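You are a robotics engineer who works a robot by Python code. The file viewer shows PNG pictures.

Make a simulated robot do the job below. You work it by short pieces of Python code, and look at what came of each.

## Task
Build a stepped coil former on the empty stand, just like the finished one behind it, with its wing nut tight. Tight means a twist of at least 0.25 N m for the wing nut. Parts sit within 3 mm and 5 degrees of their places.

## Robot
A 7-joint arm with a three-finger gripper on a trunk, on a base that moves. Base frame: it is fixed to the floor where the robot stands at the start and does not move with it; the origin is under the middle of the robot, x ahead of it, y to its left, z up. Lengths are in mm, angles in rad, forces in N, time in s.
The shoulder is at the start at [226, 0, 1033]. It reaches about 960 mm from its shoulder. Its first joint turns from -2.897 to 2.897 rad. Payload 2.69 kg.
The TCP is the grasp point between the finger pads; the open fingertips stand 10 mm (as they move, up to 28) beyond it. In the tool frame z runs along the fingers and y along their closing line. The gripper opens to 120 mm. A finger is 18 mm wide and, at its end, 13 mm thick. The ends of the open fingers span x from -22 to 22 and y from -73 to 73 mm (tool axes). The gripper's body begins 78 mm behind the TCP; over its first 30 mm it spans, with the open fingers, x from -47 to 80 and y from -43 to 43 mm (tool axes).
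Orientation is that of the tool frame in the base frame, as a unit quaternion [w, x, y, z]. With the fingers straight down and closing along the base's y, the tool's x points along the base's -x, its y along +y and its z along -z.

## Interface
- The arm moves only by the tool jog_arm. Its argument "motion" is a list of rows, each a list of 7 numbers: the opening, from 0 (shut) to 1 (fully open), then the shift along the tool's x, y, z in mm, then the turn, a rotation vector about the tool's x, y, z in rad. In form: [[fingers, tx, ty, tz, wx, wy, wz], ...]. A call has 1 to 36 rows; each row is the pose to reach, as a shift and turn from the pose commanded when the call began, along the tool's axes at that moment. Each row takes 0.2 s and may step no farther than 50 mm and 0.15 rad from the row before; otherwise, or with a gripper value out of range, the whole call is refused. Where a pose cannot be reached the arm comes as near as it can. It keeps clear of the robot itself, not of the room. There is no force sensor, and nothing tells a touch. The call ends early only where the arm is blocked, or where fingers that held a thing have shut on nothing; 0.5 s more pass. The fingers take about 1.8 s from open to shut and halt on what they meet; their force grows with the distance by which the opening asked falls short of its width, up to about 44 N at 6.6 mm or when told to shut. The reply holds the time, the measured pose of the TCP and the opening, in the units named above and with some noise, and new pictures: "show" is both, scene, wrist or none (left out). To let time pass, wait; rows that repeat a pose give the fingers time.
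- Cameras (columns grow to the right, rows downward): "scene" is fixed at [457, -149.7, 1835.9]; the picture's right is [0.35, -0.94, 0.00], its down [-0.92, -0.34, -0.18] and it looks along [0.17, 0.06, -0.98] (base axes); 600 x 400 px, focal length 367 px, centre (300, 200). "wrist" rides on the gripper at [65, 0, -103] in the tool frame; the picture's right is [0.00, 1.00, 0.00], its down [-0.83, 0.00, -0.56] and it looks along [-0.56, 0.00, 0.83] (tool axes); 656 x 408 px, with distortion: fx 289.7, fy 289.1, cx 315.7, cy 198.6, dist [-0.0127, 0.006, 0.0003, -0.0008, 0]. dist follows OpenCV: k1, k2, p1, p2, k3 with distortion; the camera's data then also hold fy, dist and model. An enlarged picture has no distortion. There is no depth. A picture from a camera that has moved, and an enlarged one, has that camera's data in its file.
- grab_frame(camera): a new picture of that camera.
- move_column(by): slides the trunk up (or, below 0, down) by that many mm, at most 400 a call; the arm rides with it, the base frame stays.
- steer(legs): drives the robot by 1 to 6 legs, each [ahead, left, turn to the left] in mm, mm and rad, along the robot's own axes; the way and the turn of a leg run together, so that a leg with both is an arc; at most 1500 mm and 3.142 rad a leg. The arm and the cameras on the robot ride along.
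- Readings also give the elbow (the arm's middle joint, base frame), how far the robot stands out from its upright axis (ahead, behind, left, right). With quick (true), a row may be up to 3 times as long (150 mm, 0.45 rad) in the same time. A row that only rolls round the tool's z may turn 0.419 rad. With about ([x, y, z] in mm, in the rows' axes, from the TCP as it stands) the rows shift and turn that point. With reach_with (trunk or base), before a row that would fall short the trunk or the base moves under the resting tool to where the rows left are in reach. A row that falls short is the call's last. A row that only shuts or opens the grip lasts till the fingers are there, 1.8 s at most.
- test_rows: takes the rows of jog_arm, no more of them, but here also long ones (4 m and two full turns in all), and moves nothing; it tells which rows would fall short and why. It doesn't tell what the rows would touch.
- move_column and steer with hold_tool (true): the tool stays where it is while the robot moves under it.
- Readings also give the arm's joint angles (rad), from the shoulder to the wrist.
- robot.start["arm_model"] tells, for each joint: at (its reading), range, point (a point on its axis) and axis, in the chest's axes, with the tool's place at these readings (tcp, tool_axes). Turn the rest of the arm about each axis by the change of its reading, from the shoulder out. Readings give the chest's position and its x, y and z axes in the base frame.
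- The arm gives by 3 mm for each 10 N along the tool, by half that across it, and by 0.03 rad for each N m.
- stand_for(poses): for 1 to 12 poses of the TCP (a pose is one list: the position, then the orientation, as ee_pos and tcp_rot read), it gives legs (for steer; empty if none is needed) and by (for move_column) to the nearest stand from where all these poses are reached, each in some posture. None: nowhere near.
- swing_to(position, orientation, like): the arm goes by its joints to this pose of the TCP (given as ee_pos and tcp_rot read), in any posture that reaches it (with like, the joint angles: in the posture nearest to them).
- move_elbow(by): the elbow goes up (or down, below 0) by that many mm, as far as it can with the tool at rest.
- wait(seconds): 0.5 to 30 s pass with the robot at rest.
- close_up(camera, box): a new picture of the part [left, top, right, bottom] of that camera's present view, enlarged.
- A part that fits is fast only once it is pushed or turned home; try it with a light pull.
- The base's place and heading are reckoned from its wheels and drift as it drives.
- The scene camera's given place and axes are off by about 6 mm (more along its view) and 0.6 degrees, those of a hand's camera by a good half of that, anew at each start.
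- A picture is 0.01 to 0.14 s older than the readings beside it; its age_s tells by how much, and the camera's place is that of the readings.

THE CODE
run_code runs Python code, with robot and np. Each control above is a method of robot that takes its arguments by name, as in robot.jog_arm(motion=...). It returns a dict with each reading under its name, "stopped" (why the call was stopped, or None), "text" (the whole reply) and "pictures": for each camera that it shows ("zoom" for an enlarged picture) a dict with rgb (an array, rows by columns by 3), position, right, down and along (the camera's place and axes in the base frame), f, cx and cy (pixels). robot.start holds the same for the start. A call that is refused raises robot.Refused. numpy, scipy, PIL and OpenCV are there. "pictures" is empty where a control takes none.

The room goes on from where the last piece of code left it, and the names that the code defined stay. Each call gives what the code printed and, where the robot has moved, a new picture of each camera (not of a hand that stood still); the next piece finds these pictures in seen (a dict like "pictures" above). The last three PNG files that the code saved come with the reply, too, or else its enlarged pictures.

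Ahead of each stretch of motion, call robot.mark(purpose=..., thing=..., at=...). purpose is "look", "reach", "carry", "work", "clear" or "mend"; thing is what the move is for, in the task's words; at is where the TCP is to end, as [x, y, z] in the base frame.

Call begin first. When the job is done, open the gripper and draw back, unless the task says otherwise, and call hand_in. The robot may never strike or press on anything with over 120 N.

Request:
begin()

```text
The code runs in /workdir/runs/start0.
clock: 0.0
ee_pos: [480.5, 185.8, 1021.6]
tcp_rot: [0.0, 0.0, 1.0, 0.0]
finger_gap: 120.1
joint angles: [-1.742, 1.733, 0.958, 2.206, 1.047, 1.939, 2.525]
elbow: [193.0, 350.9, 1111.9]
trunk travel left (down, up): [-610.0, 3.0]
robot x, y, heading: [-1.6, -0.2, -0.001]
stands out: [531.0, 306.0, 425.0, 306.0]
chest position: [125.9, 0.5, 1033.3]
chest axes: [[1.0, 0.0, 0.0], [0.0, 1.0, 0.0], [0.0, 0.0, 1.0]]
at 0 s; pictures: scene, wrist
```

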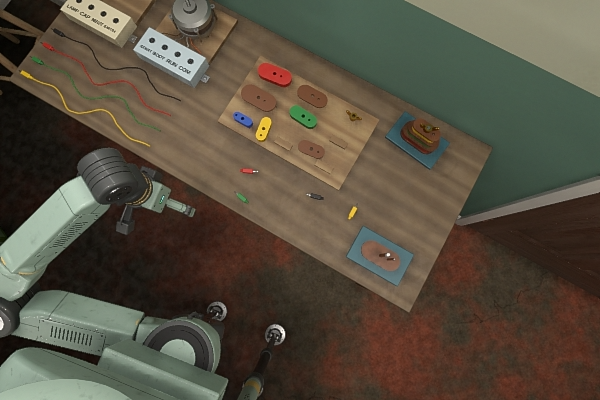

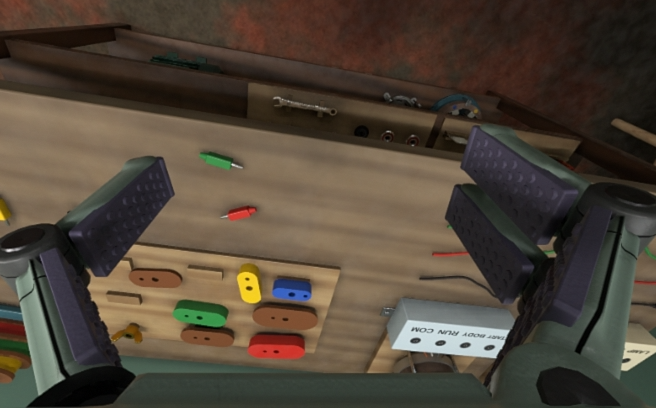

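```python
import cv2, json
from PIL import Image
print({k:(v if k!='pictures' else None) for k,v in robot.start.items()})
for k,v in robot.start['pictures'].items():
    print(k,{a:b for a,b in v.items() if a!='rgb'})
def cu(cam,box,name):
    r=robot.close_up(camera=cam,box=box)
    p=r['pictures']['zoom']
    Image.fromarray(p['rgb']).save(name+'.png')
    print(name,p['rgb'].shape,{a:b for a,b in p.items() if a!='rgb'})
    return p
z1=cu('scene',[380,100,470,180],'z1')
z2=cu('scene',[335,215,425,295],'z2')
z3=cu('scene',[210,50,390,195],'z3')
```

```text
{'stopped': None, 'text': 'clock: 0.0\nee_pos: [480.5, 185.8, 1021.6]\ntcp_rot: [0.0, 0.0, 1.0, 0.0]\nfinger_gap: 120.1\njoint angles: [-1.742, 1.733, 0.958, 2.206, 1.047, 1.939, 2.525]\nelbow: [193.0, 350.9, 1111.9]\ntrunk travel left (down, up): [-610.0, 3.0]\nrobot x, y, heading: [-1.6, -0.2, -0.001]\nstands out: [531.0, 306.0, 425.0, 306.0]\nchest position: [125.9, 0.5, 1033.3]\nchest axes: [[1.0, 0.0, 0.0], [0.0, 1.0, 0.0], [0.0, 0.0, 1.0]]', 'clock': 0.0, 'ee_pos': [480.5, 185.8, 1021.6], 'tcp_rot': [0.0, 0.0, 1.0, 0.0], 'finger_gap': 120.1, 'joint angles': [-1.742, 1.733, 0.958, 2.206, 1.047, 1.939, 2.525], 'elbow': [193.0, 350.9, 1111.9], 'trunk travel left (down, up)': [-610.0, 3.0], 'robot x, y, heading': [-1.6, -0.2, -0.001], 'stands out': [531.0, 306.0, 425.0, 306.0], 'chest position': [125.9, 0.5, 1033.3], 'chest axes': [[1.0, 0.0, 0.0], [0.0, 1.0, 0.0], [0.0, 0.0, 1.0]], 'pictures': None, 'arm_model': {'at': [-1.74201, 1.73259, 0.95819, 2.20679, 1.04685, 1.93993, 2.52532], 'range': [[-2.86234, 2.86234], [-1.15192, 2.16421], [-2.56563, 2.56563], [0.03491, 2.56563], [-2.86234, 2.86234], [-2.00713, 2.00713], [-3.00197, 3.00197]], 'point': [[100.0, 0.0, 100.0], [100.0, 0.0, 0.0], [81.8, 105.0, 17.4], [68.5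, 351.8, 78.0], [168.6, 318.3, 136.0], [355.0, 186.4, 224.4], [355.0, 186.4, 154.4]], 'axis': [[0.0, 0.0, -1.0], [0.9854, 0.1703, 0.0], [-0.1681, 0.9725, 0.1611], [0.5441, 0.2278, -0.8075], [0.7611, -0.539, 0.3608], [0.5779, 0.8161, 0.0001], [0.0001, 0.0, -1.0]], 'slides': [False, False, False, False, False, False, False], 'tcp': [355.0, 186.4, -11.0], 'tool_axes': [[-1.0, -0.0001, -0.0001], [-0.0001, 1.0, 0.0], [0.0001, 0.0, -1.0]]}}
scene {'position': array([ 457. , -149.7, 1835.9]), 'right': array([ 0.3508, -0.9364,  0.    ]), 'down': array([-0.9211, -0.345 , -0.1806]), 'along': array([ 0.1691,  0.0633, -0.9836]), 'f': 367.1, 'cx': 300.0, 'cy': 200.0, 'age_s': 0.08}
wrist {'position': array([ 416.2,  186.1, 1124.9]), 'right': array([-0.0063,  1.    ,  0.0014]), 'down': array([0.8306, 0.0044, 0.5569]), 'along': array([ 0.5568,  0.0046, -0.8306]), 'f': 289.7, 'cx': 315.7, 'cy': 198.6, 'fy': 289.1, 'dist': array([-0.0127,  0.006 ,  0.0003, -0.0008,  0.    ]), 'model': 'radial', 'age_s': 0.047}
z1 (400, 600, 3) {'position': array([ 457. , -149.7, 1835.9]), 'right': array([ 0.3508, -0.9364,  0.    ]), 'down': array([-0.9211, -0.345 , -0.1806]), 'along': array([ 0.1691,  0.0633, -0.9836]), 'f': 1835.7, 'cx': -325.0, 'cy': 500.0, 'age_s': 0.08}
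z2 (400, 600, 3) {'position': array([ 457. , -149.7, 1835.9]), 'right': array([ 0.3508, -0.9364,  0.    ]), 'down': array([-0.9211, -0.345 , -0.1806]), 'along': array([ 0.1691,  0.0633, -0.9836]), 'f': 1835.7, 'cx': -100.0, 'cy': -75.0, 'age_s': 0.08}
z3 (400, 600, 3) {'position': array([ 457. , -149.7, 1835.9]), 'right': array([ 0.3508, -0.9364,  0.    ]), 'down': array([-0.9211, -0.345 , -0.1806]), 'along': array([ 0.1691,  0.0633, -0.9836]), 'f': 1012.8, 'cx': 300.0, 'cy': 413.8, 'age_s': 0.08}
at 0 s; pictures: z1.png, z2.png, z3.png
```

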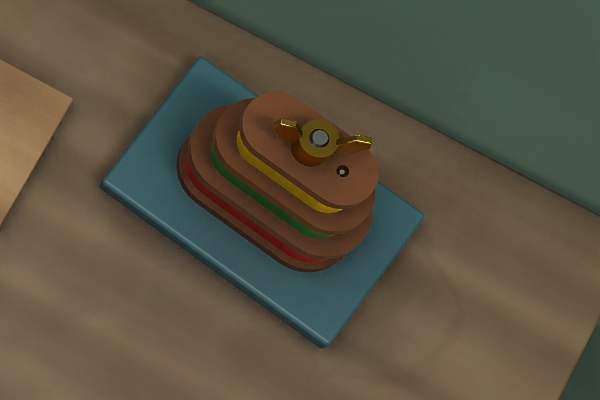

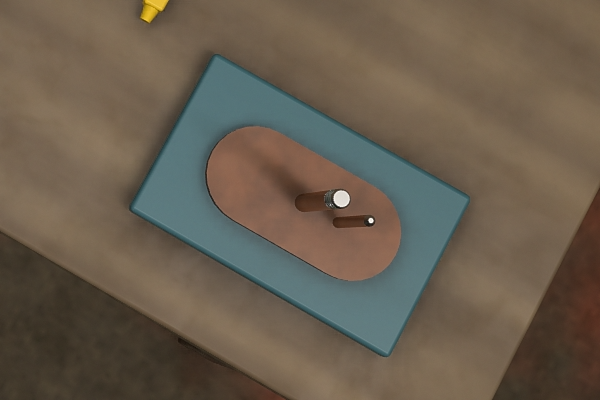

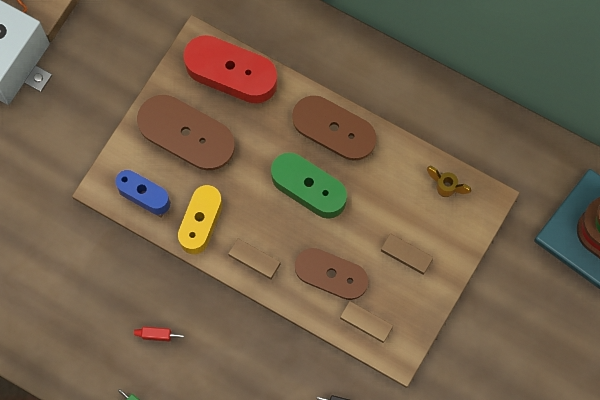

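```python
z4=cu('scene',[395,112,450,160],'z4')
z5=cu('scene',[222,55,312,145],'z5')
z6=cu('scene',[280,80,380,180],'z6')
for n in ['z4','z5','z6']:
    im=Image.open(n+'.png'); im.resize((1200,800),Image.LANCZOS).save(n+'.png')
```

```text
z4 (400, 600, 3) {'position': array([ 457. , -149.7, 1835.9]), 'right': array([ 0.3508, -0.9364,  0.    ]), 'down': array([-0.9211, -0.345 , -0.1806]), 'along': array([ 0.1691,  0.0633, -0.9836]), 'f': 3059.4, 'cx': -720.8, 'cy': 733.3, 'age_s': 0.08}
z5 (400, 600, 3) {'position': array([ 457. , -149.7, 1835.9]), 'right': array([ 0.3508, -0.9364,  0.    ]), 'down': array([-0.9211, -0.345 , -0.1806]), 'along': array([ 0.1691,  0.0633, -0.9836]), 'f': 1631.7, 'cx': 446.7, 'cy': 644.4, 'age_s': 0.08}
z6 (400, 600, 3) {'position': array([ 457. , -149.7, 1835.9]), 'right': array([ 0.3508, -0.9364,  0.    ]), 'down': array([-0.9211, -0.345 , -0.1806]), 'along': array([ 0.1691,  0.0633, -0.9836]), 'f': 1468.5, 'cx': 180.0, 'cy': 480.0, 'age_s': 0.08}
at 0 s; pictures: z4.png, z5.png, z6.png
```

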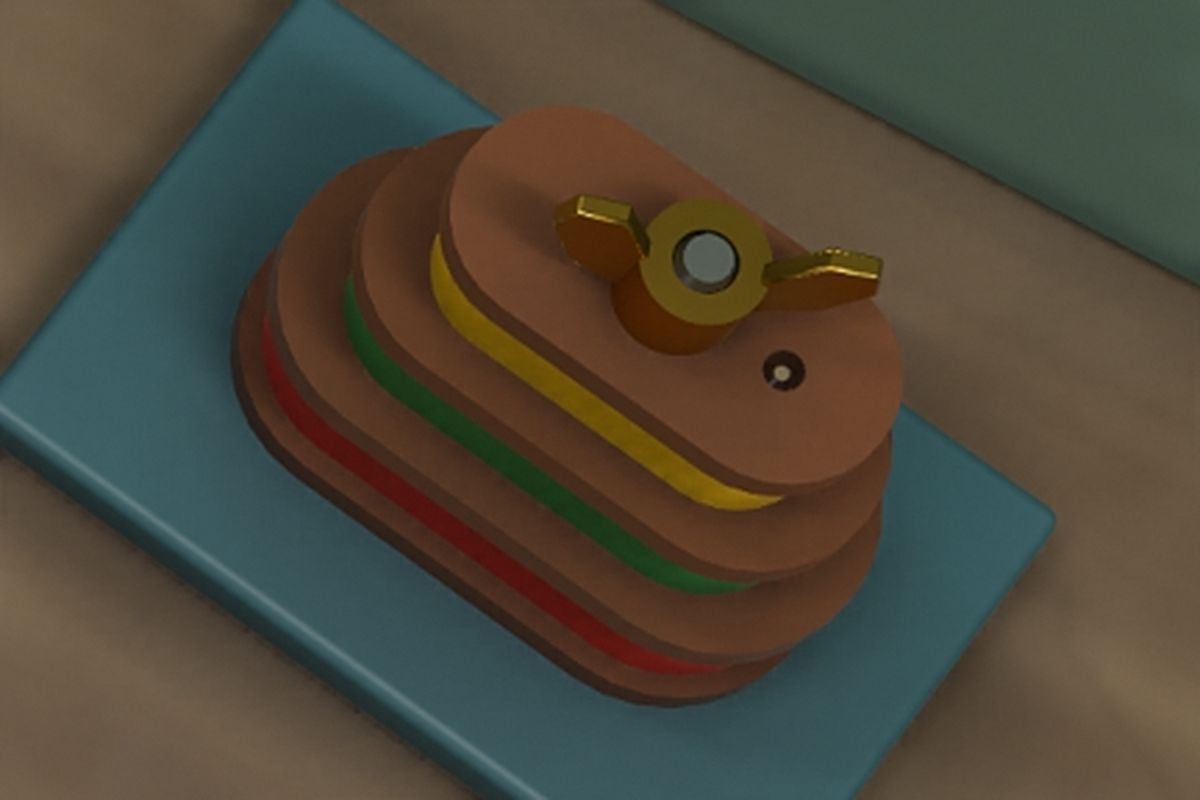

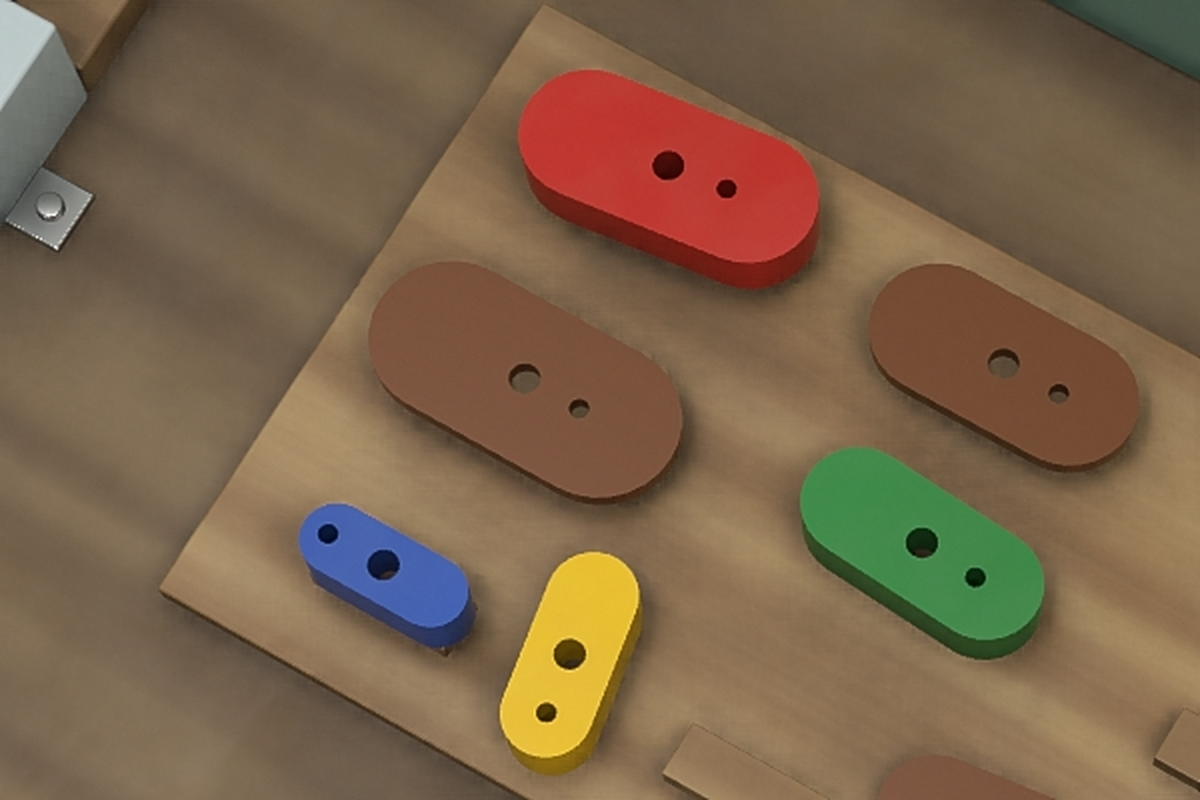

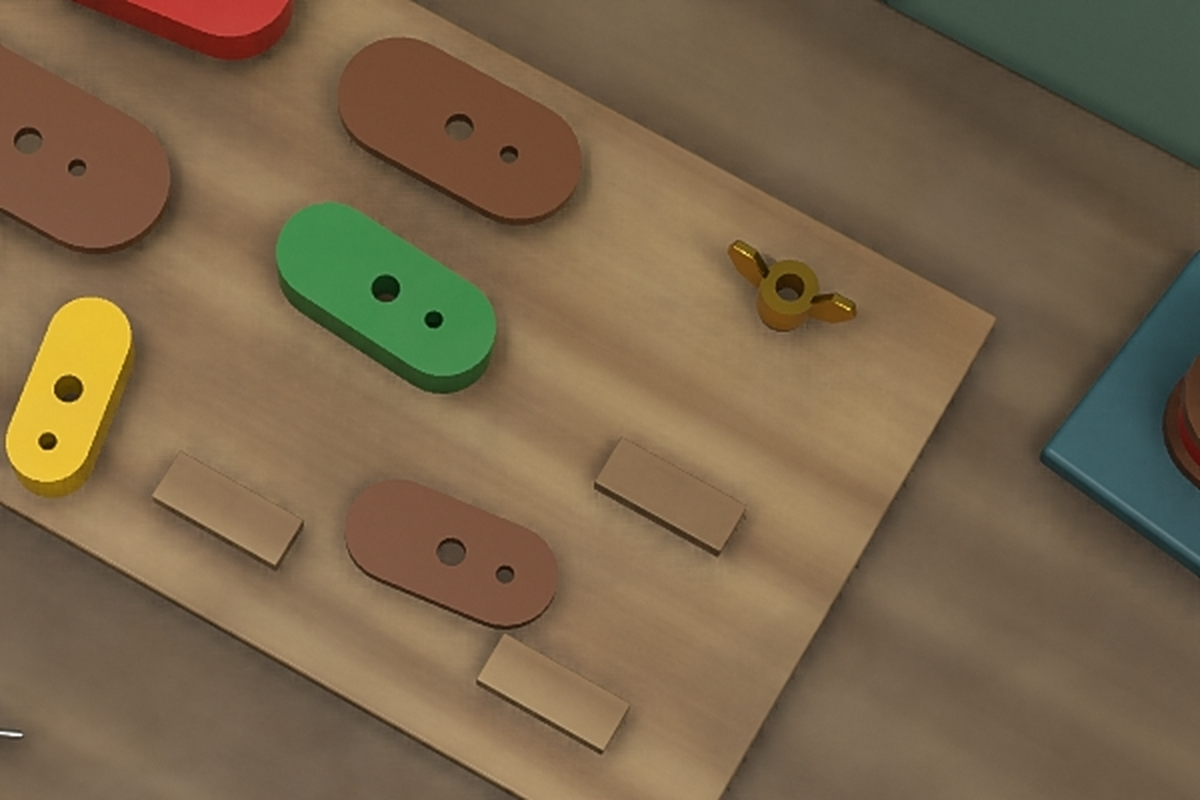

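```python
w1=cu('wrist',[215,255,335,370],'w1')
w2=cu('wrist',[95,255,245,360],'w2')
w3=cu('wrist',[0,290,110,400],'w3')
for n in ['w1','w2','w3']:
    im=Image.open(n+'.png'); im.resize((im.width*2,im.height*2),Image.LANCZOS).save(n+'.png')
```

```text
w1 (412, 656, 3) {'position': array([ 416.2,  186.1, 1124.9]), 'right': array([-0.0063,  1.    ,  0.0014]), 'down': array([0.8306, 0.0044, 0.5569]), 'along': array([ 0.5568,  0.0046, -0.8306]), 'f': 1029.0, 'cx': 472.7, 'cy': -200.9, 'age_s': 0.047}
w2 (412, 656, 3) {'position': array([ 416.2,  186.1, 1124.9]), 'right': array([-0.0063,  1.    ,  0.0014]), 'down': array([0.8306, 0.0044, 0.5569]), 'along': array([ 0.5568,  0.0046, -0.8306]), 'f': 1125.2, 'cx': 895.6, 'cy': -219.7, 'age_s': 0.047}
w3 (412, 656, 3) {'position': array([ 416.2,  186.1, 1124.9]), 'right': array([-0.0063,  1.    ,  0.0014]), 'down': array([0.8306, 0.0044, 0.5569]), 'along': array([ 0.5568,  0.0046, -0.8306]), 'f': 1075.4, 'cx': 1281.8, 'cy': -341.4, 'age_s': 0.047}
at 0 s; pictures: w1.png, w2.png, w3.png
```

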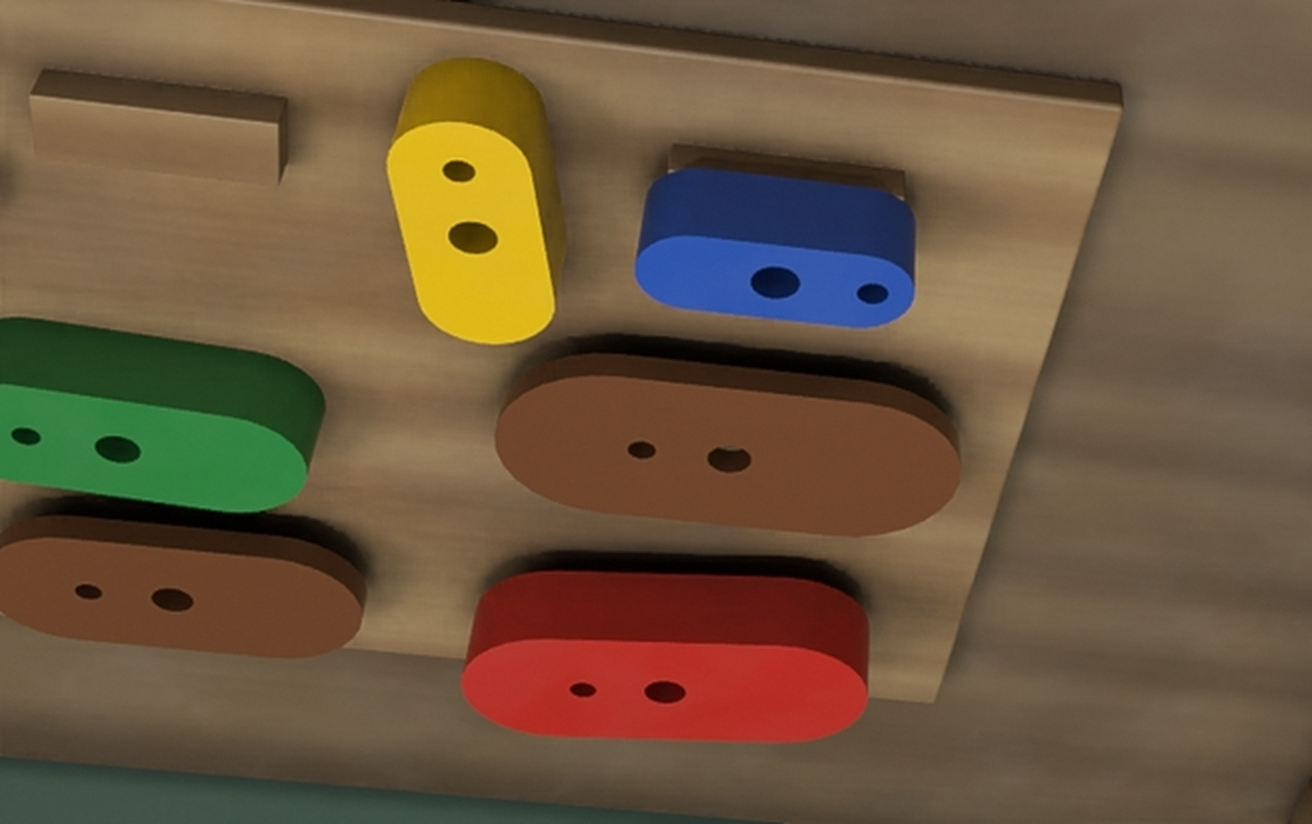

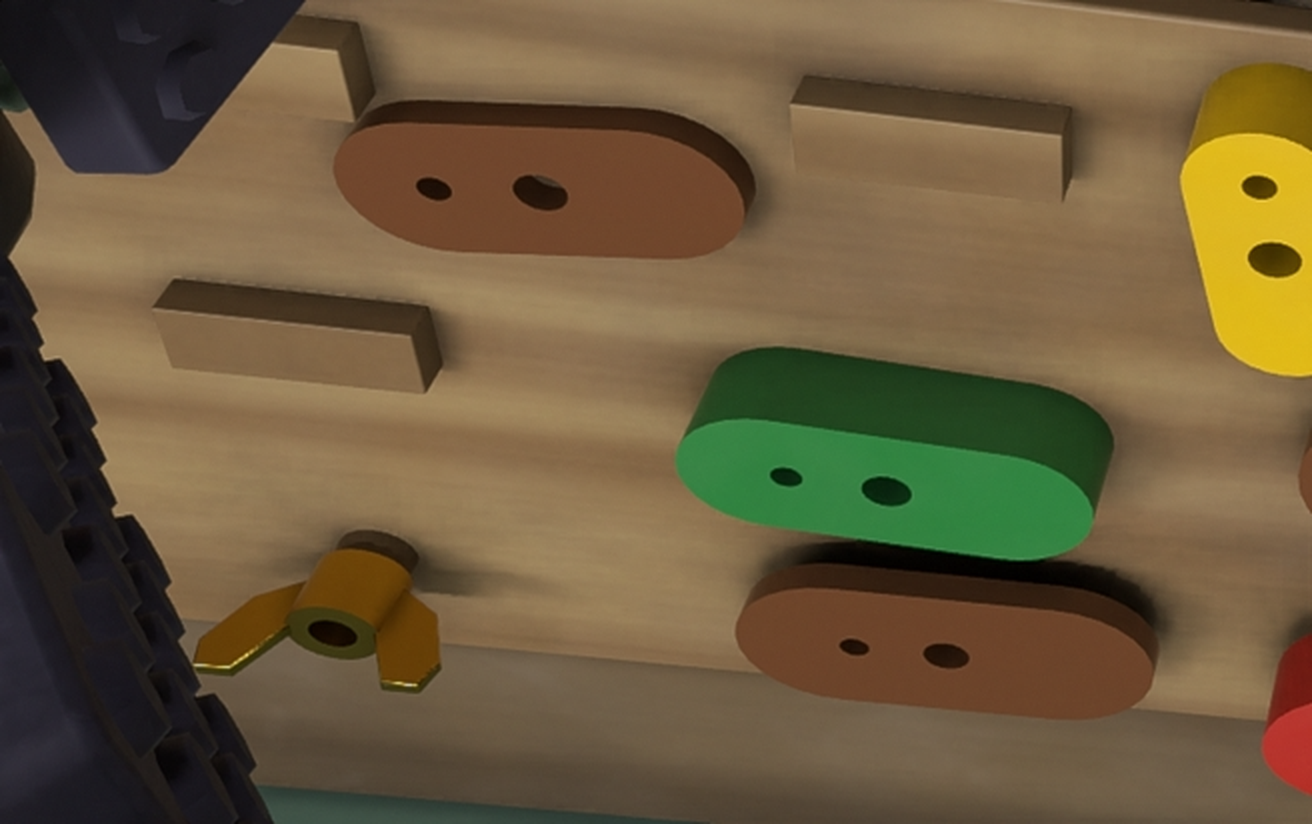

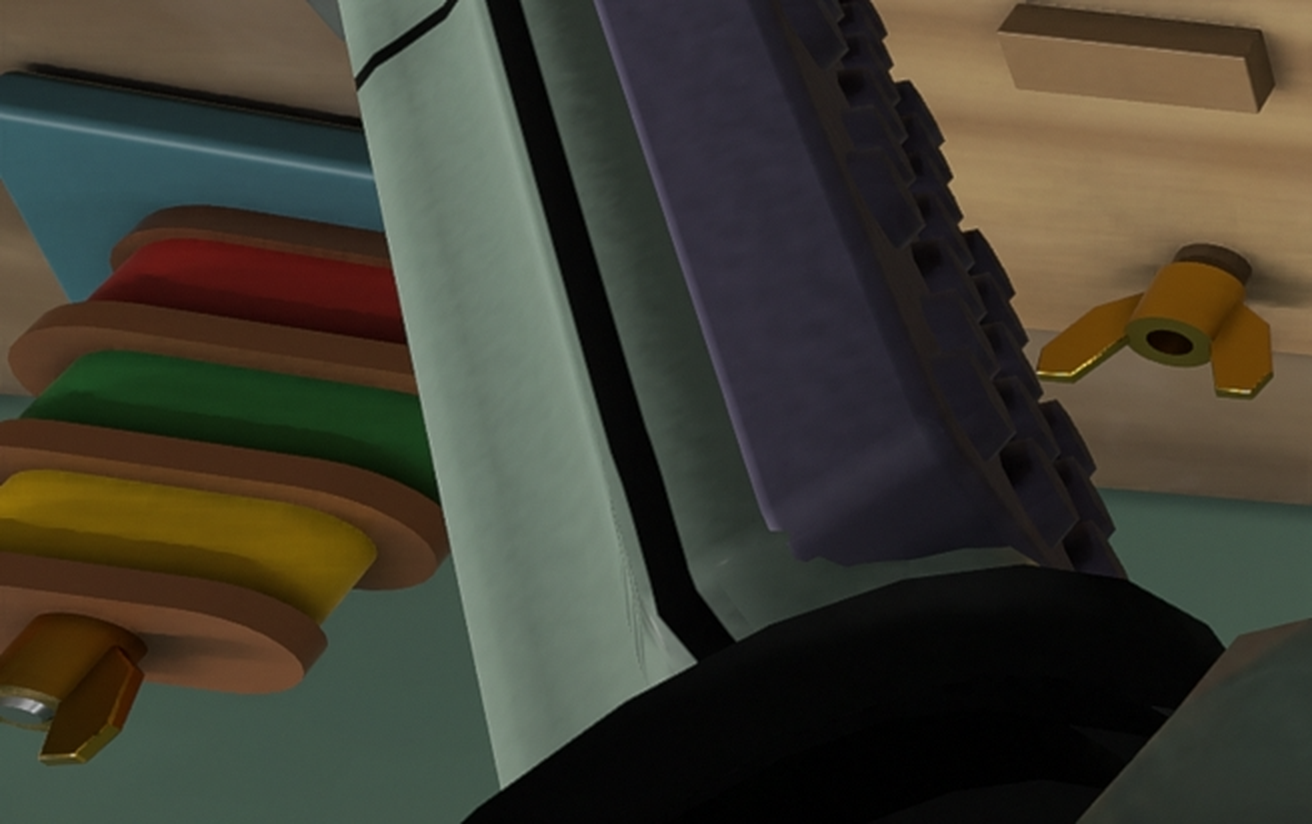

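```python
from scipy.spatial.transform import Rotation as Rot
from scipy.optimize import least_squares
np.set_printoptions(precision=2,suppress=True,linewidth=150)
def ray(p,u,v):
    x=(u-p['cx'])/p['f']; y=(v-p['cy'])/p.get('fy',p['f'])
    if 'dist' in p and p['dist'] is not None:
        K=np.array([[p['f'],0,p['cx']],[0,p['fy'],p['cy']],[0,0,1]])
        x,y=cv2.undistortPoints(np.array([[[u,v]]],float),K,np.array(p['dist']))[0,0]
    d=p['along']+x*p['right']+y*p['down']
    return np.array(p['position'],float),d/np.linalg.norm(d)
def tri(*rays):
    A=np.zeros((3,3));b=np.zeros(3)
    for o,d in rays:
        M=np.eye(3)-np.outer(d,d);A+=M;b+=M@o
    X=np.linalg.solve(A,b)
    return X,[round(float(np.linalg.norm(np.cross(X-o,d))),2) for o,d in rays]
def onz(p,u,v,z):
    o,d=ray(p,u,v); return o+d*(z-o[2])/d[2]
def proj(p,X):
    X=np.asarray(X,float)-p['position']
    R=np.array([p['right'],p['down'],p['along']])
    c=X@R.T
    x=c[...,0]/c[...,2]; y=c[...,1]/c[...,2]
    if 'dist' in p and p['dist'] is not None:
        k1,k2,p1,p2,k3=p['dist']; r2=x*x+y*y; s=1+k1*r2+k2*r2*r2
        x,y=x*s+2*p1*x*y+p2*(r2+2*x*x), y*s+p1*(r2+2*y*y)+2*p2*x*y
    return np.stack([p['cx']+p['f']*x,p['cy']+p.get('fy',p['f'])*y],-1)
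h=lambda p,u,v: ray(p,u/2,v/2)
pts={'red':(h(z5,668,165),h(w1,665,692)),'red_p':(h(z5,726,189),h(w1,583,690)),
'bigb':(h(z5,525,378),h(w1,729,459)),'bigb_p':(h(z5,579,408),h(w1,642,450)),
'yel':(h(z5,569,654),h(w1,473,238)),'yel_p':(h(z5,546,712),h(w1,459,171)),
'blue':(h(z5,383,565),h(w1,775,283)),
'grn':(h(z5,922,542),h(w2,886,491)),'grn_p':(h(z5,975,577),h(w2,786,477)),
'midb':(h(z5,1003,363),h(w2,946,656)),'midb_p':(h(z5,1059,393),h(w2,854,647)),
'smb':(h(z6,451,552),h(w2,540,192)),'smb_p':(h(z6,505,574),h(w2,433,188)),
'nut':(h(z6,790,287),h(w2,332,633)),
'rest':(h(z6,153,495),h(w2,1062,135)),'rest2':(h(z6,276,565),h(w2,791,104)),
'tray':(h(z5,160,590),h(w1,1122,106))}
for k,v in pts.items(): print(k,*tri(*v))
```

```text
red [958.03 117.06 835.55] [1.2, 1.2]
red_p [956.45  95.74 835.96] [1.27, 1.27]
bigb [876.35 137.2  821.8 ] [1.45, 1.45]
bigb_p [872.43 116.21 822.14] [1.63, 1.63]
yel [789.18  86.16 826.19] [2.36, 2.36]
yel_p [768.02  85.79 825.73] [2.6, 2.6]
blue [794.63 152.83 833.14] [1.78, 1.78]
grn [865.02  -8.26 827.84] [2.42, 2.42]
grn_p [859.48 -28.75 828.23] [2.45, 2.45]
midb [935.36 -10.66 824.42] [2.02, 2.02]
midb_p [931.77 -31.76 824.39] [2.1, 2.1]
smb [782.26 -64.29 816.03] [3.02, 3.02]
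smb_p [781.1  -85.49 816.22] [3.16, 3.16]
nut [ 915.17 -145.81  831.31] [2.45, 2.45]
rest [765.25  44.66 815.29] [2.74, 2.74]
rest2 [755.55  -6.73 816.44] [2.85, 2.85]
tray [771.1  229.55 802.37] [0.94, 0.94]
at 0 s; pictures: none, as the robot has not moved
```

```python
z7=cu('scene',[370,243,406,267],'z7')
z8=cu('scene',[336,104,372,128],'z8')
z9=cu('scene',[411,116,447,140],'z9')
for n in ['z7','z8','z9']:
    im=Image.open(n+'.png'); im.resize((1200,800),Image.LANCZOS).save(n+'.png')
for i in range(5):
    r=robot.grab_frame(camera='wrist')
    p=r['pictures']['wrist']
    print({k:v for k,v in r.items() if k not in('pictures',)},p['position'],list(p['right']),list(p['along']))
```

```text
z7 (400, 600, 3) {'position': array([ 457. , -149.7, 1835.9]), 'right': array([ 0.35, -0.94,  0.  ]), 'down': array([-0.92, -0.34, -0.18]), 'along': array([ 0.17,  0.06, -0.98]), 'f': 5874.1, 'cx': -1108.0, 'cy': -680.0, 'age_s': 0.08}
z8 (400, 600, 3) {'position': array([ 457. , -149.7, 1835.9]), 'right': array([ 0.35, -0.94,  0.  ]), 'down': array([-0.92, -0.34, -0.18]), 'along': array([ 0.17,  0.06, -0.98]), 'f': 5874.1, 'cx': -564.0, 'cy': 1544.0, 'age_s': 0.08}
z9 (400, 600, 3) {'position': array([ 457. , -149.7, 1835.9]), 'right': array([ 0.35, -0.94,  0.  ]), 'down': array([-0.92, -0.34, -0.18]), 'along': array([ 0.17,  0.06, -0.98]), 'f': 5874.1, 'cx': -1764.0, 'cy': 1352.0, 'age_s': 0.08}
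{'stopped': None, 'text': 'taken', 'taken': ''} [ 416.2  186.1 1124.9] [np.float64(-0.0063), np.float64(1.0), np.float64(0.0014)] [np.float64(0.5568), np.float64(0.0046), np.float64(-0.8306)]
{'stopped': None, 'text': 'taken', 'taken': ''} [ 416.2  186.1 1124.9] [np.float64(-0.0063), np.float64(1.0), np.float64(0.0014)] [np.float64(0.5568), np.float64(0.0046), np.float64(-0.8306)]
{'stopped': None, 'text': 'taken', 'taken': ''} [ 416.2  186.1 1124.9] [np.float64(-0.0063), np.float64(1.0), np.float64(0.0014)] [np.float64(0.5568), np.float64(0.0046), np.float64(-0.8306)]
{'stopped': None, 'text': 'taken', 'taken': ''} [ 416.2  186.1 1124.9] [np.float64(-0.0063), np.float64(1.0), np.float64(0.0014)] [np.float64(0.5568), np.float64(0.0046), np.float64(-0.8306)]
{'stopped': None, 'text': 'taken', 'taken': ''} [ 416.2  186.1 1124.9] [np.float64(-0.0063), np.float64(1.0), np.float64(0.0014)] [np.float64(0.5568), np.float64(0.0046), np.float64(-0.8306)]
at 0 s; pictures: z7.png, z8.png, z9.png
```

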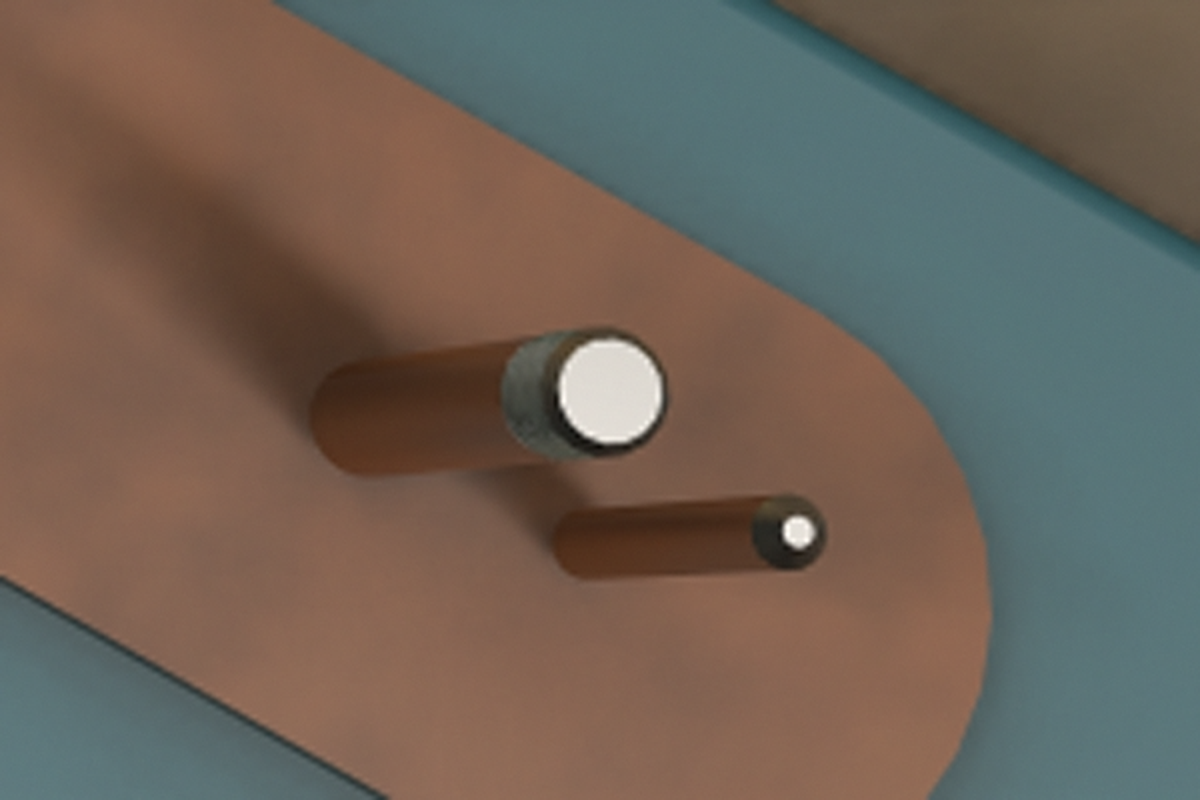

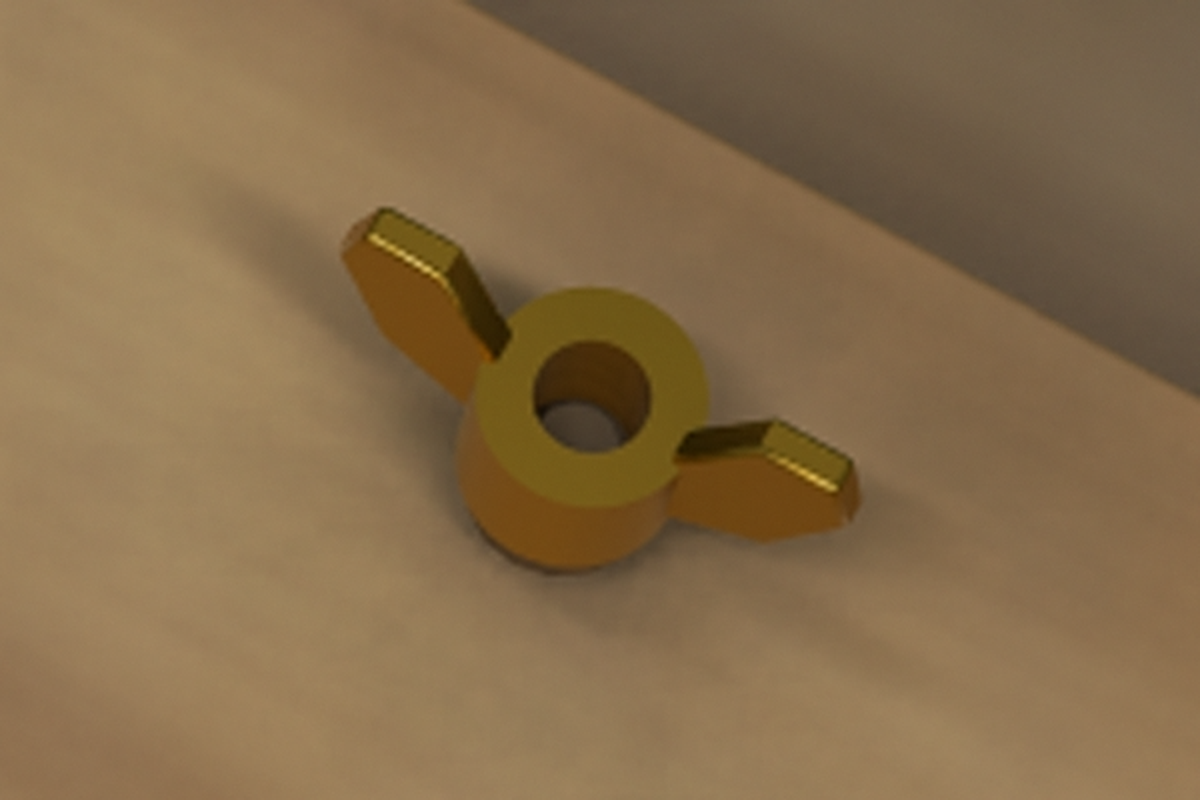

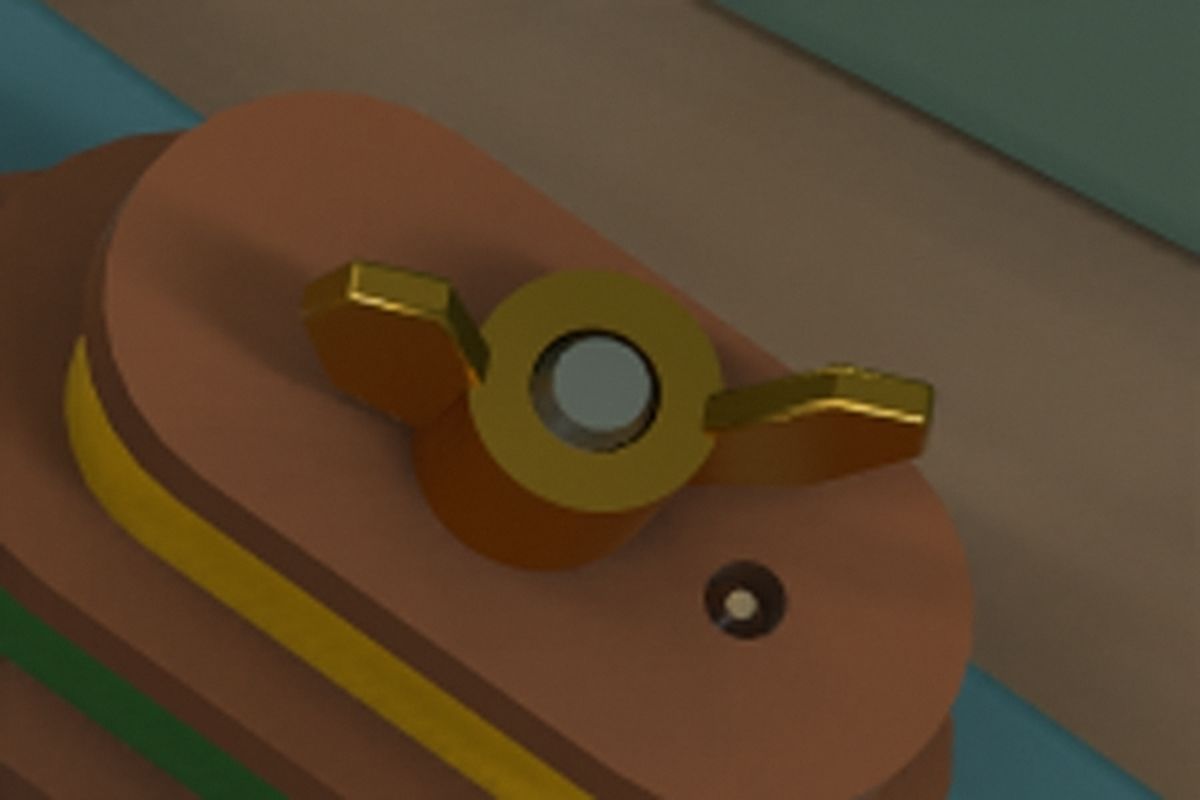

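```python
S0=robot.start['pictures']['scene']
for z in (815,820):
    b=onz(z7,367/2,419/2,z); pb=onz(z7,588/2,544/2,z)
    print('stud base',b,'pin base',pb,np.linalg.norm(b-pb),np.degrees(np.arctan2(*(pb-b)[1::-1])))
    print('top',tri((b,np.array([0,0,1.])),h(z7,611,391)),'pin',tri((pb,np.array([0,0,1.])),h(z7,798,531)))
for nm,uv in dict(front_r=(410,311),back_r=(492,148),front_l=(12,80)).items(): print(nm,onz(S0,*uv,797))
for nm,uv in dict(a=(275,335),b=(217,312)).items(): print(nm,onz(S0,*uv,0),onz(S0,*uv,100))
def Rdown(yaw):
    c,s=np.cos(yaw),np.sin(yaw)
    return np.array([[c,s,0],[s,-c,0],[0,0,-1.]])
def quat(R):
    q=Rot.from_matrix(R).as_quat(); return [float(q[3]),float(q[0]),float(q[1]),float(q[2])]
def Rq(q): return Rot.from_quat([q[1],q[2],q[3],q[0]]).as_matrix()
D=np.radians
P=[([958,117,830],-94),([958,117,960],-94),([876,137,825],-100),([789,86,820],-179),([865,-8,820],-105),([935,-10,825],-100),([782,-64,820],-93),([915,-146,830],-100),([915,-146,960],-100),([560,-360,830],-100),([560,-360,970],-100),([560,-360,920],0),([560,-360,920],170)]
print(robot.stand_for(poses=[list(p)+quat(Rdown(D(y))) for p,y in P]))
```

```text
stud base [ 564.8  -346.44  815.  ] pin base [ 561.37 -367.52  815.  ] 21.358703738942413 -99.24468011314974
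top (array([ 564.54, -346.58,  903.15]), [0.29, 0.29]) pin (array([ 561.16, -367.62,  886.15]), [0.23, 0.23])
stud base [ 564.27 -345.48  820.  ] pin base [ 560.86 -366.46  820.  ] 21.254096511305335 -99.24468011314985
top (array([ 564.01, -345.62,  907.72]), [0.29, 0.29]) pin (array([ 560.65, -366.55,  890.8 ]), [0.23, 0.23])
front_r [ 452.7  -471.52  797.  ]
back_r [ 980.83 -559.16  797.  ]
front_l [676.1  873.63 797.  ]
a [ 118.64 -149.36    0.  ] [ 137.07 -149.37  100.  ]
b [118.99 150.35   0.  ] [137.4  134.01 100.  ]
Traceback (most recent call last):
  File "code6", line 17, in <module>
    print(robot.stand_for(poses=[list(p)+quat(Rdown(D(y))) for p,y in P]))
          ~~~~~~~~~~~~~~~^^^^^^^^^^^^^^^^^^^^^^^^^^^^^^^^^^^^^^^^^^^^^^^^
Refused: poses must be a list of 1 to 12 entries
at 0 s; pictures: none, as the robot has not moved
```

```python
za=cu('scene',[120,240,360,400],'za')
wb=cu('wrist',[100,0,560,200],'wb')
for n in ['za','wb']:
    im=Image.open(n+'.png'); im.resize((im.width*2,im.height*2),Image.LANCZOS).save(n+'.png')
```

```text
za (400, 600, 3) {'position': array([ 457. , -149.7, 1835.9]), 'right': array([ 0.35, -0.94,  0.  ]), 'down': array([-0.92, -0.34, -0.18]), 'along': array([ 0.17,  0.06, -0.98]), 'f': 917.8, 'cx': 450.0, 'cy': -100.0, 'age_s': 0.08}
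wb (412, 656, 3) {'position': array([ 416.2,  186.1, 1124.9]), 'right': array([-0.01,  1.  ,  0.  ]), 'down': array([0.83, 0.  , 0.56]), 'along': array([ 0.56,  0.  , -0.83]), 'f': 410.1, 'cx': 306.8, 'cy': 306.6, 'age_s': 0.047}
at 0 s; pictures: za.png, wb.png
```

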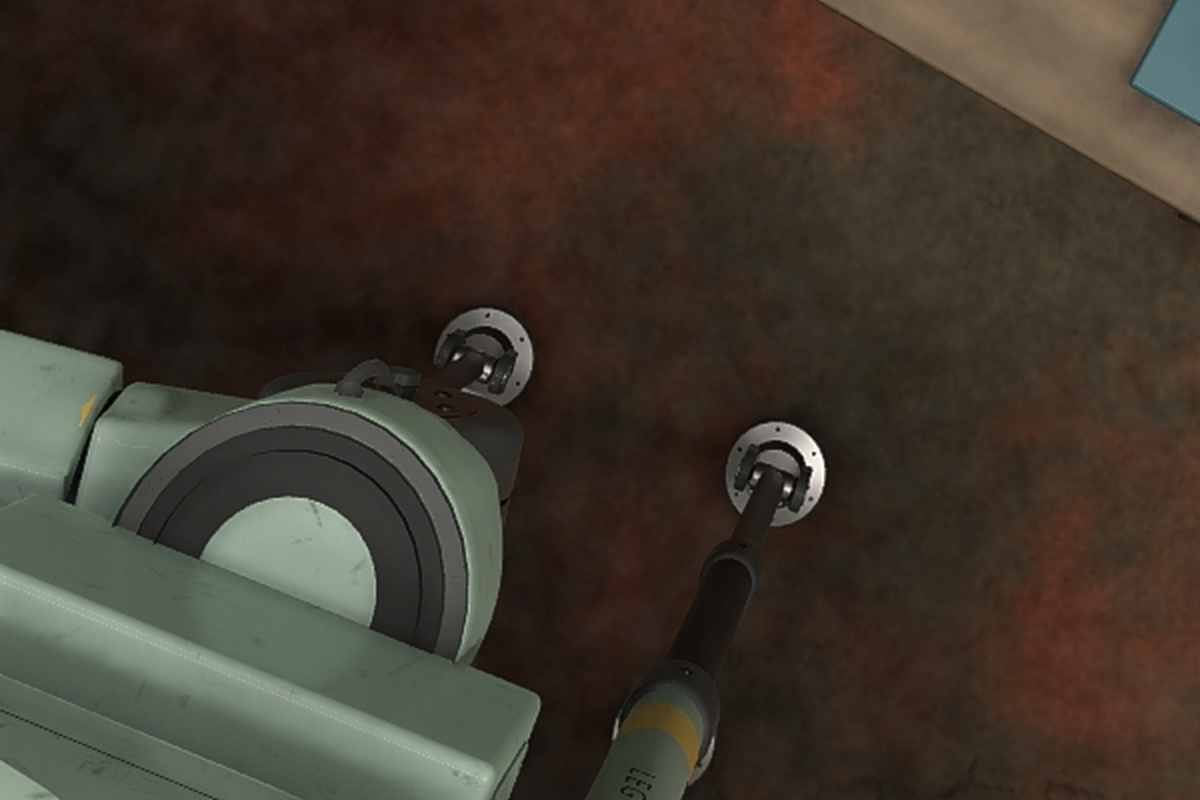

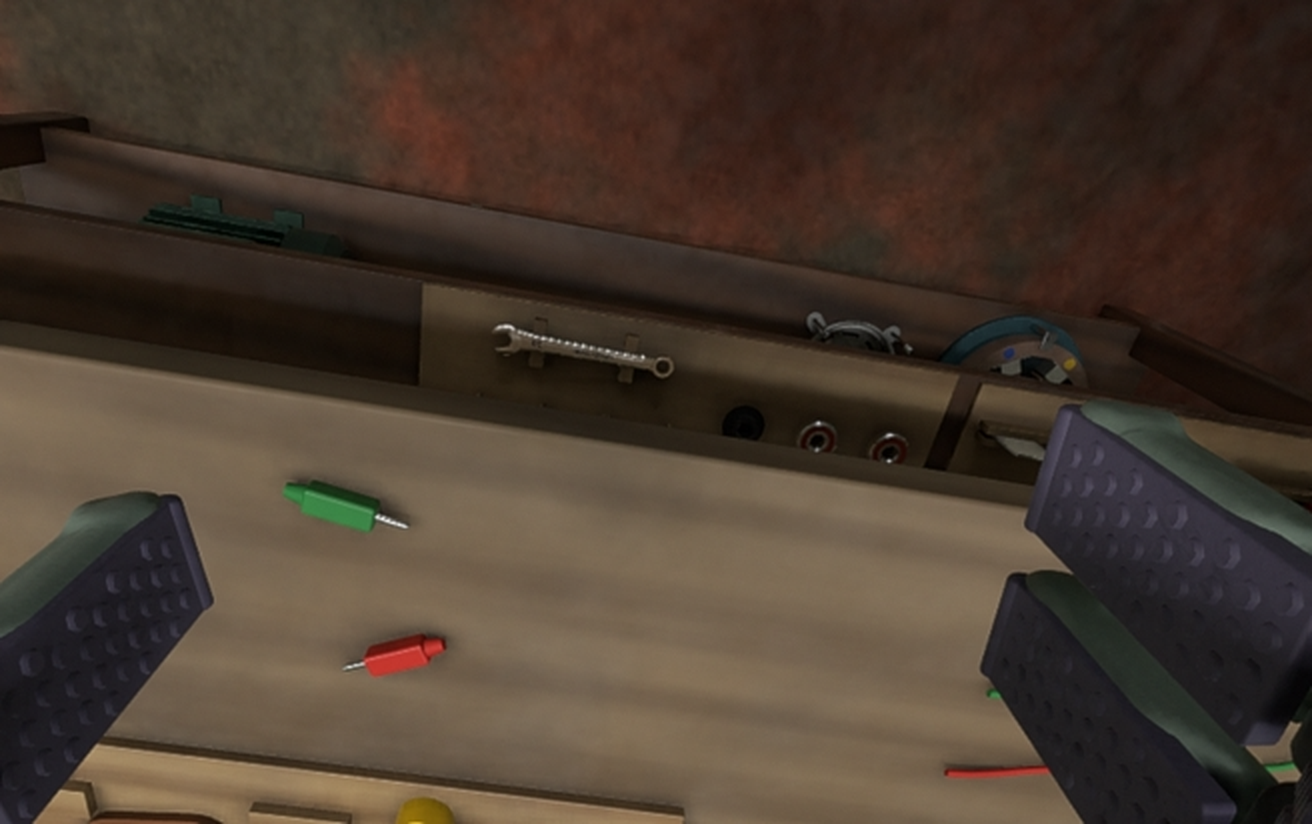

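```python
print(robot.stand_for(poses=[list(p)+quat(Rdown(D(y))) for p,y in P[:12]]))
AM=robot.start['arm_model']
def fk(q,chest=np.zeros(3),CA=np.eye(3)):
    T=np.eye(4);pts=[]
    for i in range(7):
        a=np.array(AM['axis'][i]);a=a/np.linalg.norm(a);p=np.array(AM['point'][i])
        pts.append(T[:3,:3]@p+T[:3,3])
        R=Rot.from_rotvec(a*(q[i]-AM['at'][i])).as_matrix()
        M=np.eye(4);M[:3,:3]=R;M[:3,3]=p-R@p
        T=T@M
    return chest+CA@(T[:3,:3]@np.array(AM['tcp'])+T[:3,3]),CA@T[:3,:3]@np.array(AM['tool_axes']).T,[chest+CA@p for p in pts]
p0=np.array(robot.start['ee_pos']);R0=Rq(robot.start['tcp_rot'])
def row(pc,Rc,p,R,g): return [float(g)]+[float(x) for x in Rc.T@(np.array(p)-pc)]+[float(x) for x in Rot.from_matrix(Rc.T@R).as_rotvec()]
r=robot.test_rows(motion=[row(p0,R0,p,Rdown(D(y)),1) for p,y in [([958,117,960],-94),([958,117,830],-94)]])
print(r['text'])
r=robot.test_rows(motion=[row(p0,R0,p,Rdown(D(y)),1) for p,y in [([800,50,960],-94),([565,-346,960],-99),([565,-346,830],-99)]])
print(r['text'])
for q4 in (0.035,0.3,0.5,0.7,0.9,1.2):
    q=np.array(AM['at']);q[3]=q4;a=fk(q)[2];print(q4,np.linalg.norm(a[5]-a[1]))
```

```text
{'stopped': None, 'text': 'legs: [[225.0, 75.0, 0.0]]\nby: 0.0', 'legs': [[225.0, 75.0, 0.0]], 'by': 0.0, 'pictures': {}}
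would fall short: row 1, 2 (row 1: the arm is stretched; short by 41.0 mm and 0.122 rad; no clear posture reaches the last pose from here; it does with the base 100.0 mm ahead and 0.0 to the left; it does with the tool turned by [-0.035, -0.524, 0.0] rad about the base axes; with reach_with the robot looks for a place from which the rows are in reach)
every row is in reach
0.035 721.1514426934551
0.3 722.4932318012385
0.5 715.1121758720442
0.7 700.5859554960927
0.9 679.0597118675634
1.2 634.1344070226205
at 0 s; pictures: scene, wrist
```

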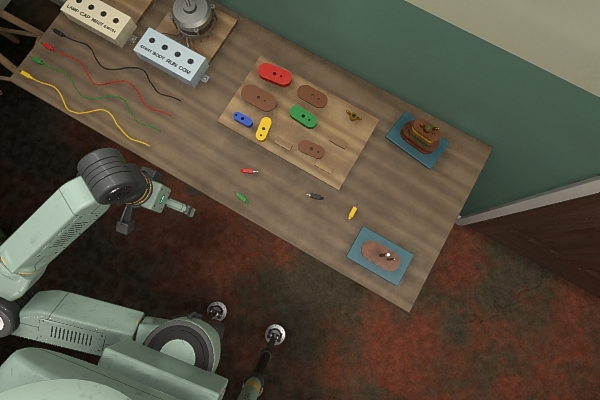

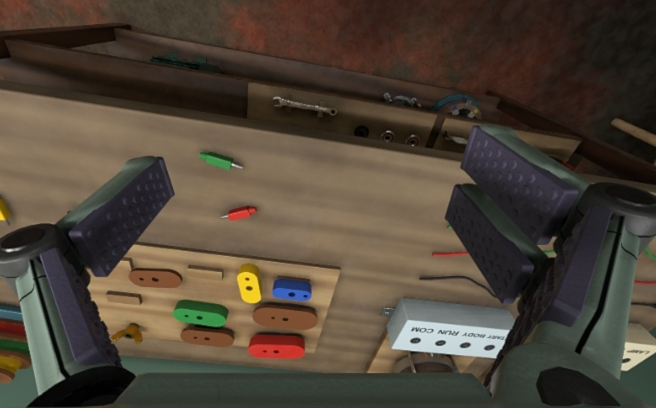

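```python
for sh in ([130,0,0],[150,0,0]):
    sh=np.array(sh)
    for seq in ([([958,117,930],-94),([958,117,825],-94),([958,117,900],-94),([565,-346,960],-99),([565,-346,825],-99),([565,-346,960],-99),([789,86,900],-179),([789,86,815],-179),([565,-346,960],-99)],
                [([915,-146,930],-100),([915,-146,825],-100),([565,-346,960],-100),([565,-346,910],30),([565,-346,910],-70),([565,-346,910],-170),([565,-346,910],-230),([565,-346,910],-260)]):
        print(robot.test_rows(motion=[row(p0,R0,np.array(p)-sh,Rdown(D(y)),1) for p,y in seq])['text'])
# sizes
def fitstad(p,mask_seed,z,thr=28):
    im=cv2.GaussianBlur(p['rgb'],(3,3),0).astype(float)
    u,v=mask_seed; c=im[v-2:v+3,u-2:u+3].mean((0,1))
    m=(np.linalg.norm(im-c,axis=2)<thr).astype(np.uint8)
    n,l=cv2.connectedComponents(m); m=(l==l[v,u]).astype(np.uint8)
    cs,_=cv2.findContours(m,cv2.RETR_EXTERNAL,cv2.CHAIN_APPROX_NONE)
    X=np.array([onz(p,a+.5,b+.5,z)[:2] for a,b in cs[0][:,0]],np.float32)
    return cv2.minAreaRect(X)
print('red',fitstad(z5,(300,65),835))
print('big',fitstad(z5,(220,165),822,18))
print('yel',fitstad(z5,(295,300),826))
print('grn',fitstad(z5,(430,250),826))
print('mid',fitstad(z5,(470,160),822,18))
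print('sm',fitstad(z6,(198,262),814,16))
print('base',fitstad(z2,(250,200),816,45))
```

```text
every row is in reach
would fall short: row 4, 5 (row 4: joint 6, 7 at its end (1 is at the shoulder); short by 7.0 mm and 0.611 rad; another posture of the arm reaches the last pose; with reach_with the robot looks for a place from which the rows are in reach)
every row is in reach
would fall short: row 4, 5 (row 4: joint 6, 7 at its end (1 is at the shoulder); short by 7.0 mm and 0.541 rad; another posture of the arm reaches the last pose; with reach_with the robot looks for a place from which the rows are in reach)
red ((958.5401000976562, 118.10745239257812), (104.19551086425781, 46.30098342895508), 87.09451293945312)
big ((873.2969360351562, 133.47439575195312), (125.12535095214844, 68.7999267578125), 80.37926483154297)
yel ((790.6995239257812, 87.9351577758789), (72.09076690673828, 29.655485153198242), 0.8171275854110718)
grn ((866.9974975585938, -6.219448089599609), (88.19214630126953, 38.20454406738281), 76.06732177734375)
mid ((937.5023193359375, -10.578136444091797), (100.69062042236328, 46.483802795410156), 80.23152923583984)
sm ((785.5201416015625, -63.06758499145508), (88.20929718017578, 39.86216735839844), 84.78882598876953)
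base ((564.8526000976562, -346.6798400878906), (114.12287902832031, 56.27473068237305), 79.87203979492188)
at 0 s; pictures: scene, wrist
```

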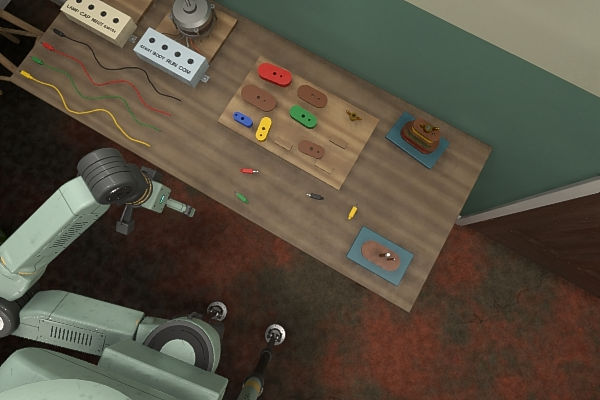

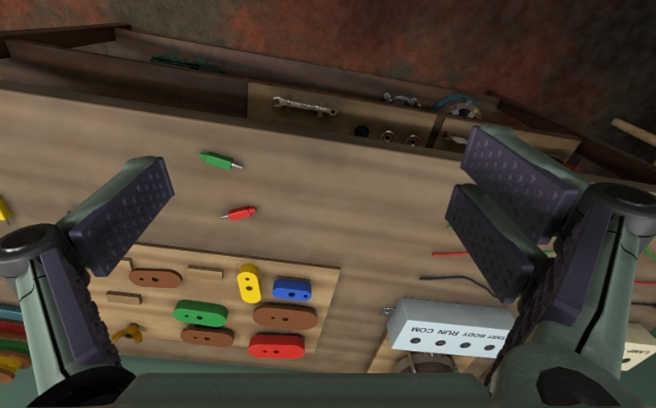

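```python
LOG=[]
def rec(r,tag=''):
    LOG.append(dict(tag=tag,r={k:v for k,v in r.items() if k not in('pictures','text')},pc=None if 'pc' not in globals() else pc.copy(),Rc=None if 'Rc' not in globals() else Rc.copy()))
robot.mark(purpose='reach',thing='red block',at=[620,186,1022])
r=robot.steer(legs=[[140,0,0]])
print(r['text']); rec(r,'steer')
print({a:b for a,b in r['pictures']['scene'].items() if a!='rgb'})
p=robot.grab_frame(camera='wrist')['pictures']['wrist']
np.set_printoptions(precision=4)
print({a:b for a,b in p.items() if a!='rgb'})
np.set_printoptions(precision=2)
```

```text
clock: 1.6
ee_pos: [618.9, 186.2, 1021.1]
tcp_rot: [0.0, 0.001, 1.0, 0.0]
finger_gap: 120.1
joint angles: [-1.742, 1.733, 0.958, 2.206, 1.047, 1.939, 2.525]
elbow: [333.5, 350.3, 1109.3]
trunk travel left (down, up): [-610.0, 3.0]
robot x, y, heading: [131.9, -2.3, -0.001]
stands out: [532.0, 306.0, 425.0, 306.0]
chest position: [262.8, -1.0, 1033.6]
chest axes: [[1.0, -0.0013, -0.0005], [0.0013, 1.0, 0.0], [0.0005, 0.0, 1.0]]
{'position': array([ 457. , -149.7, 1835.9]), 'right': array([ 0.35, -0.94,  0.  ]), 'down': array([-0.92, -0.34, -0.18]), 'along': array([ 0.17,  0.06, -0.98]), 'f': 367.1, 'cx': 300.0, 'cy': 200.0, 'age_s': 0.065}
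{'position': array([ 554.8,  185.2, 1125.2]), 'right': array([-0.0031,  1.    , -0.0016]), 'down': array([0.8324, 0.0035, 0.5541]), 'along': array([ 0.5541,  0.0003, -0.8324]), 'f': 289.7, 'cx': 315.7, 'cy': 198.6, 'fy': 289.1, 'dist': array([-0.0127,  0.006 ,  0.0003, -0.0008,  0.    ]), 'model': 'radial', 'age_s': 0.032}
at 2 s; pictures: scene, wrist
```

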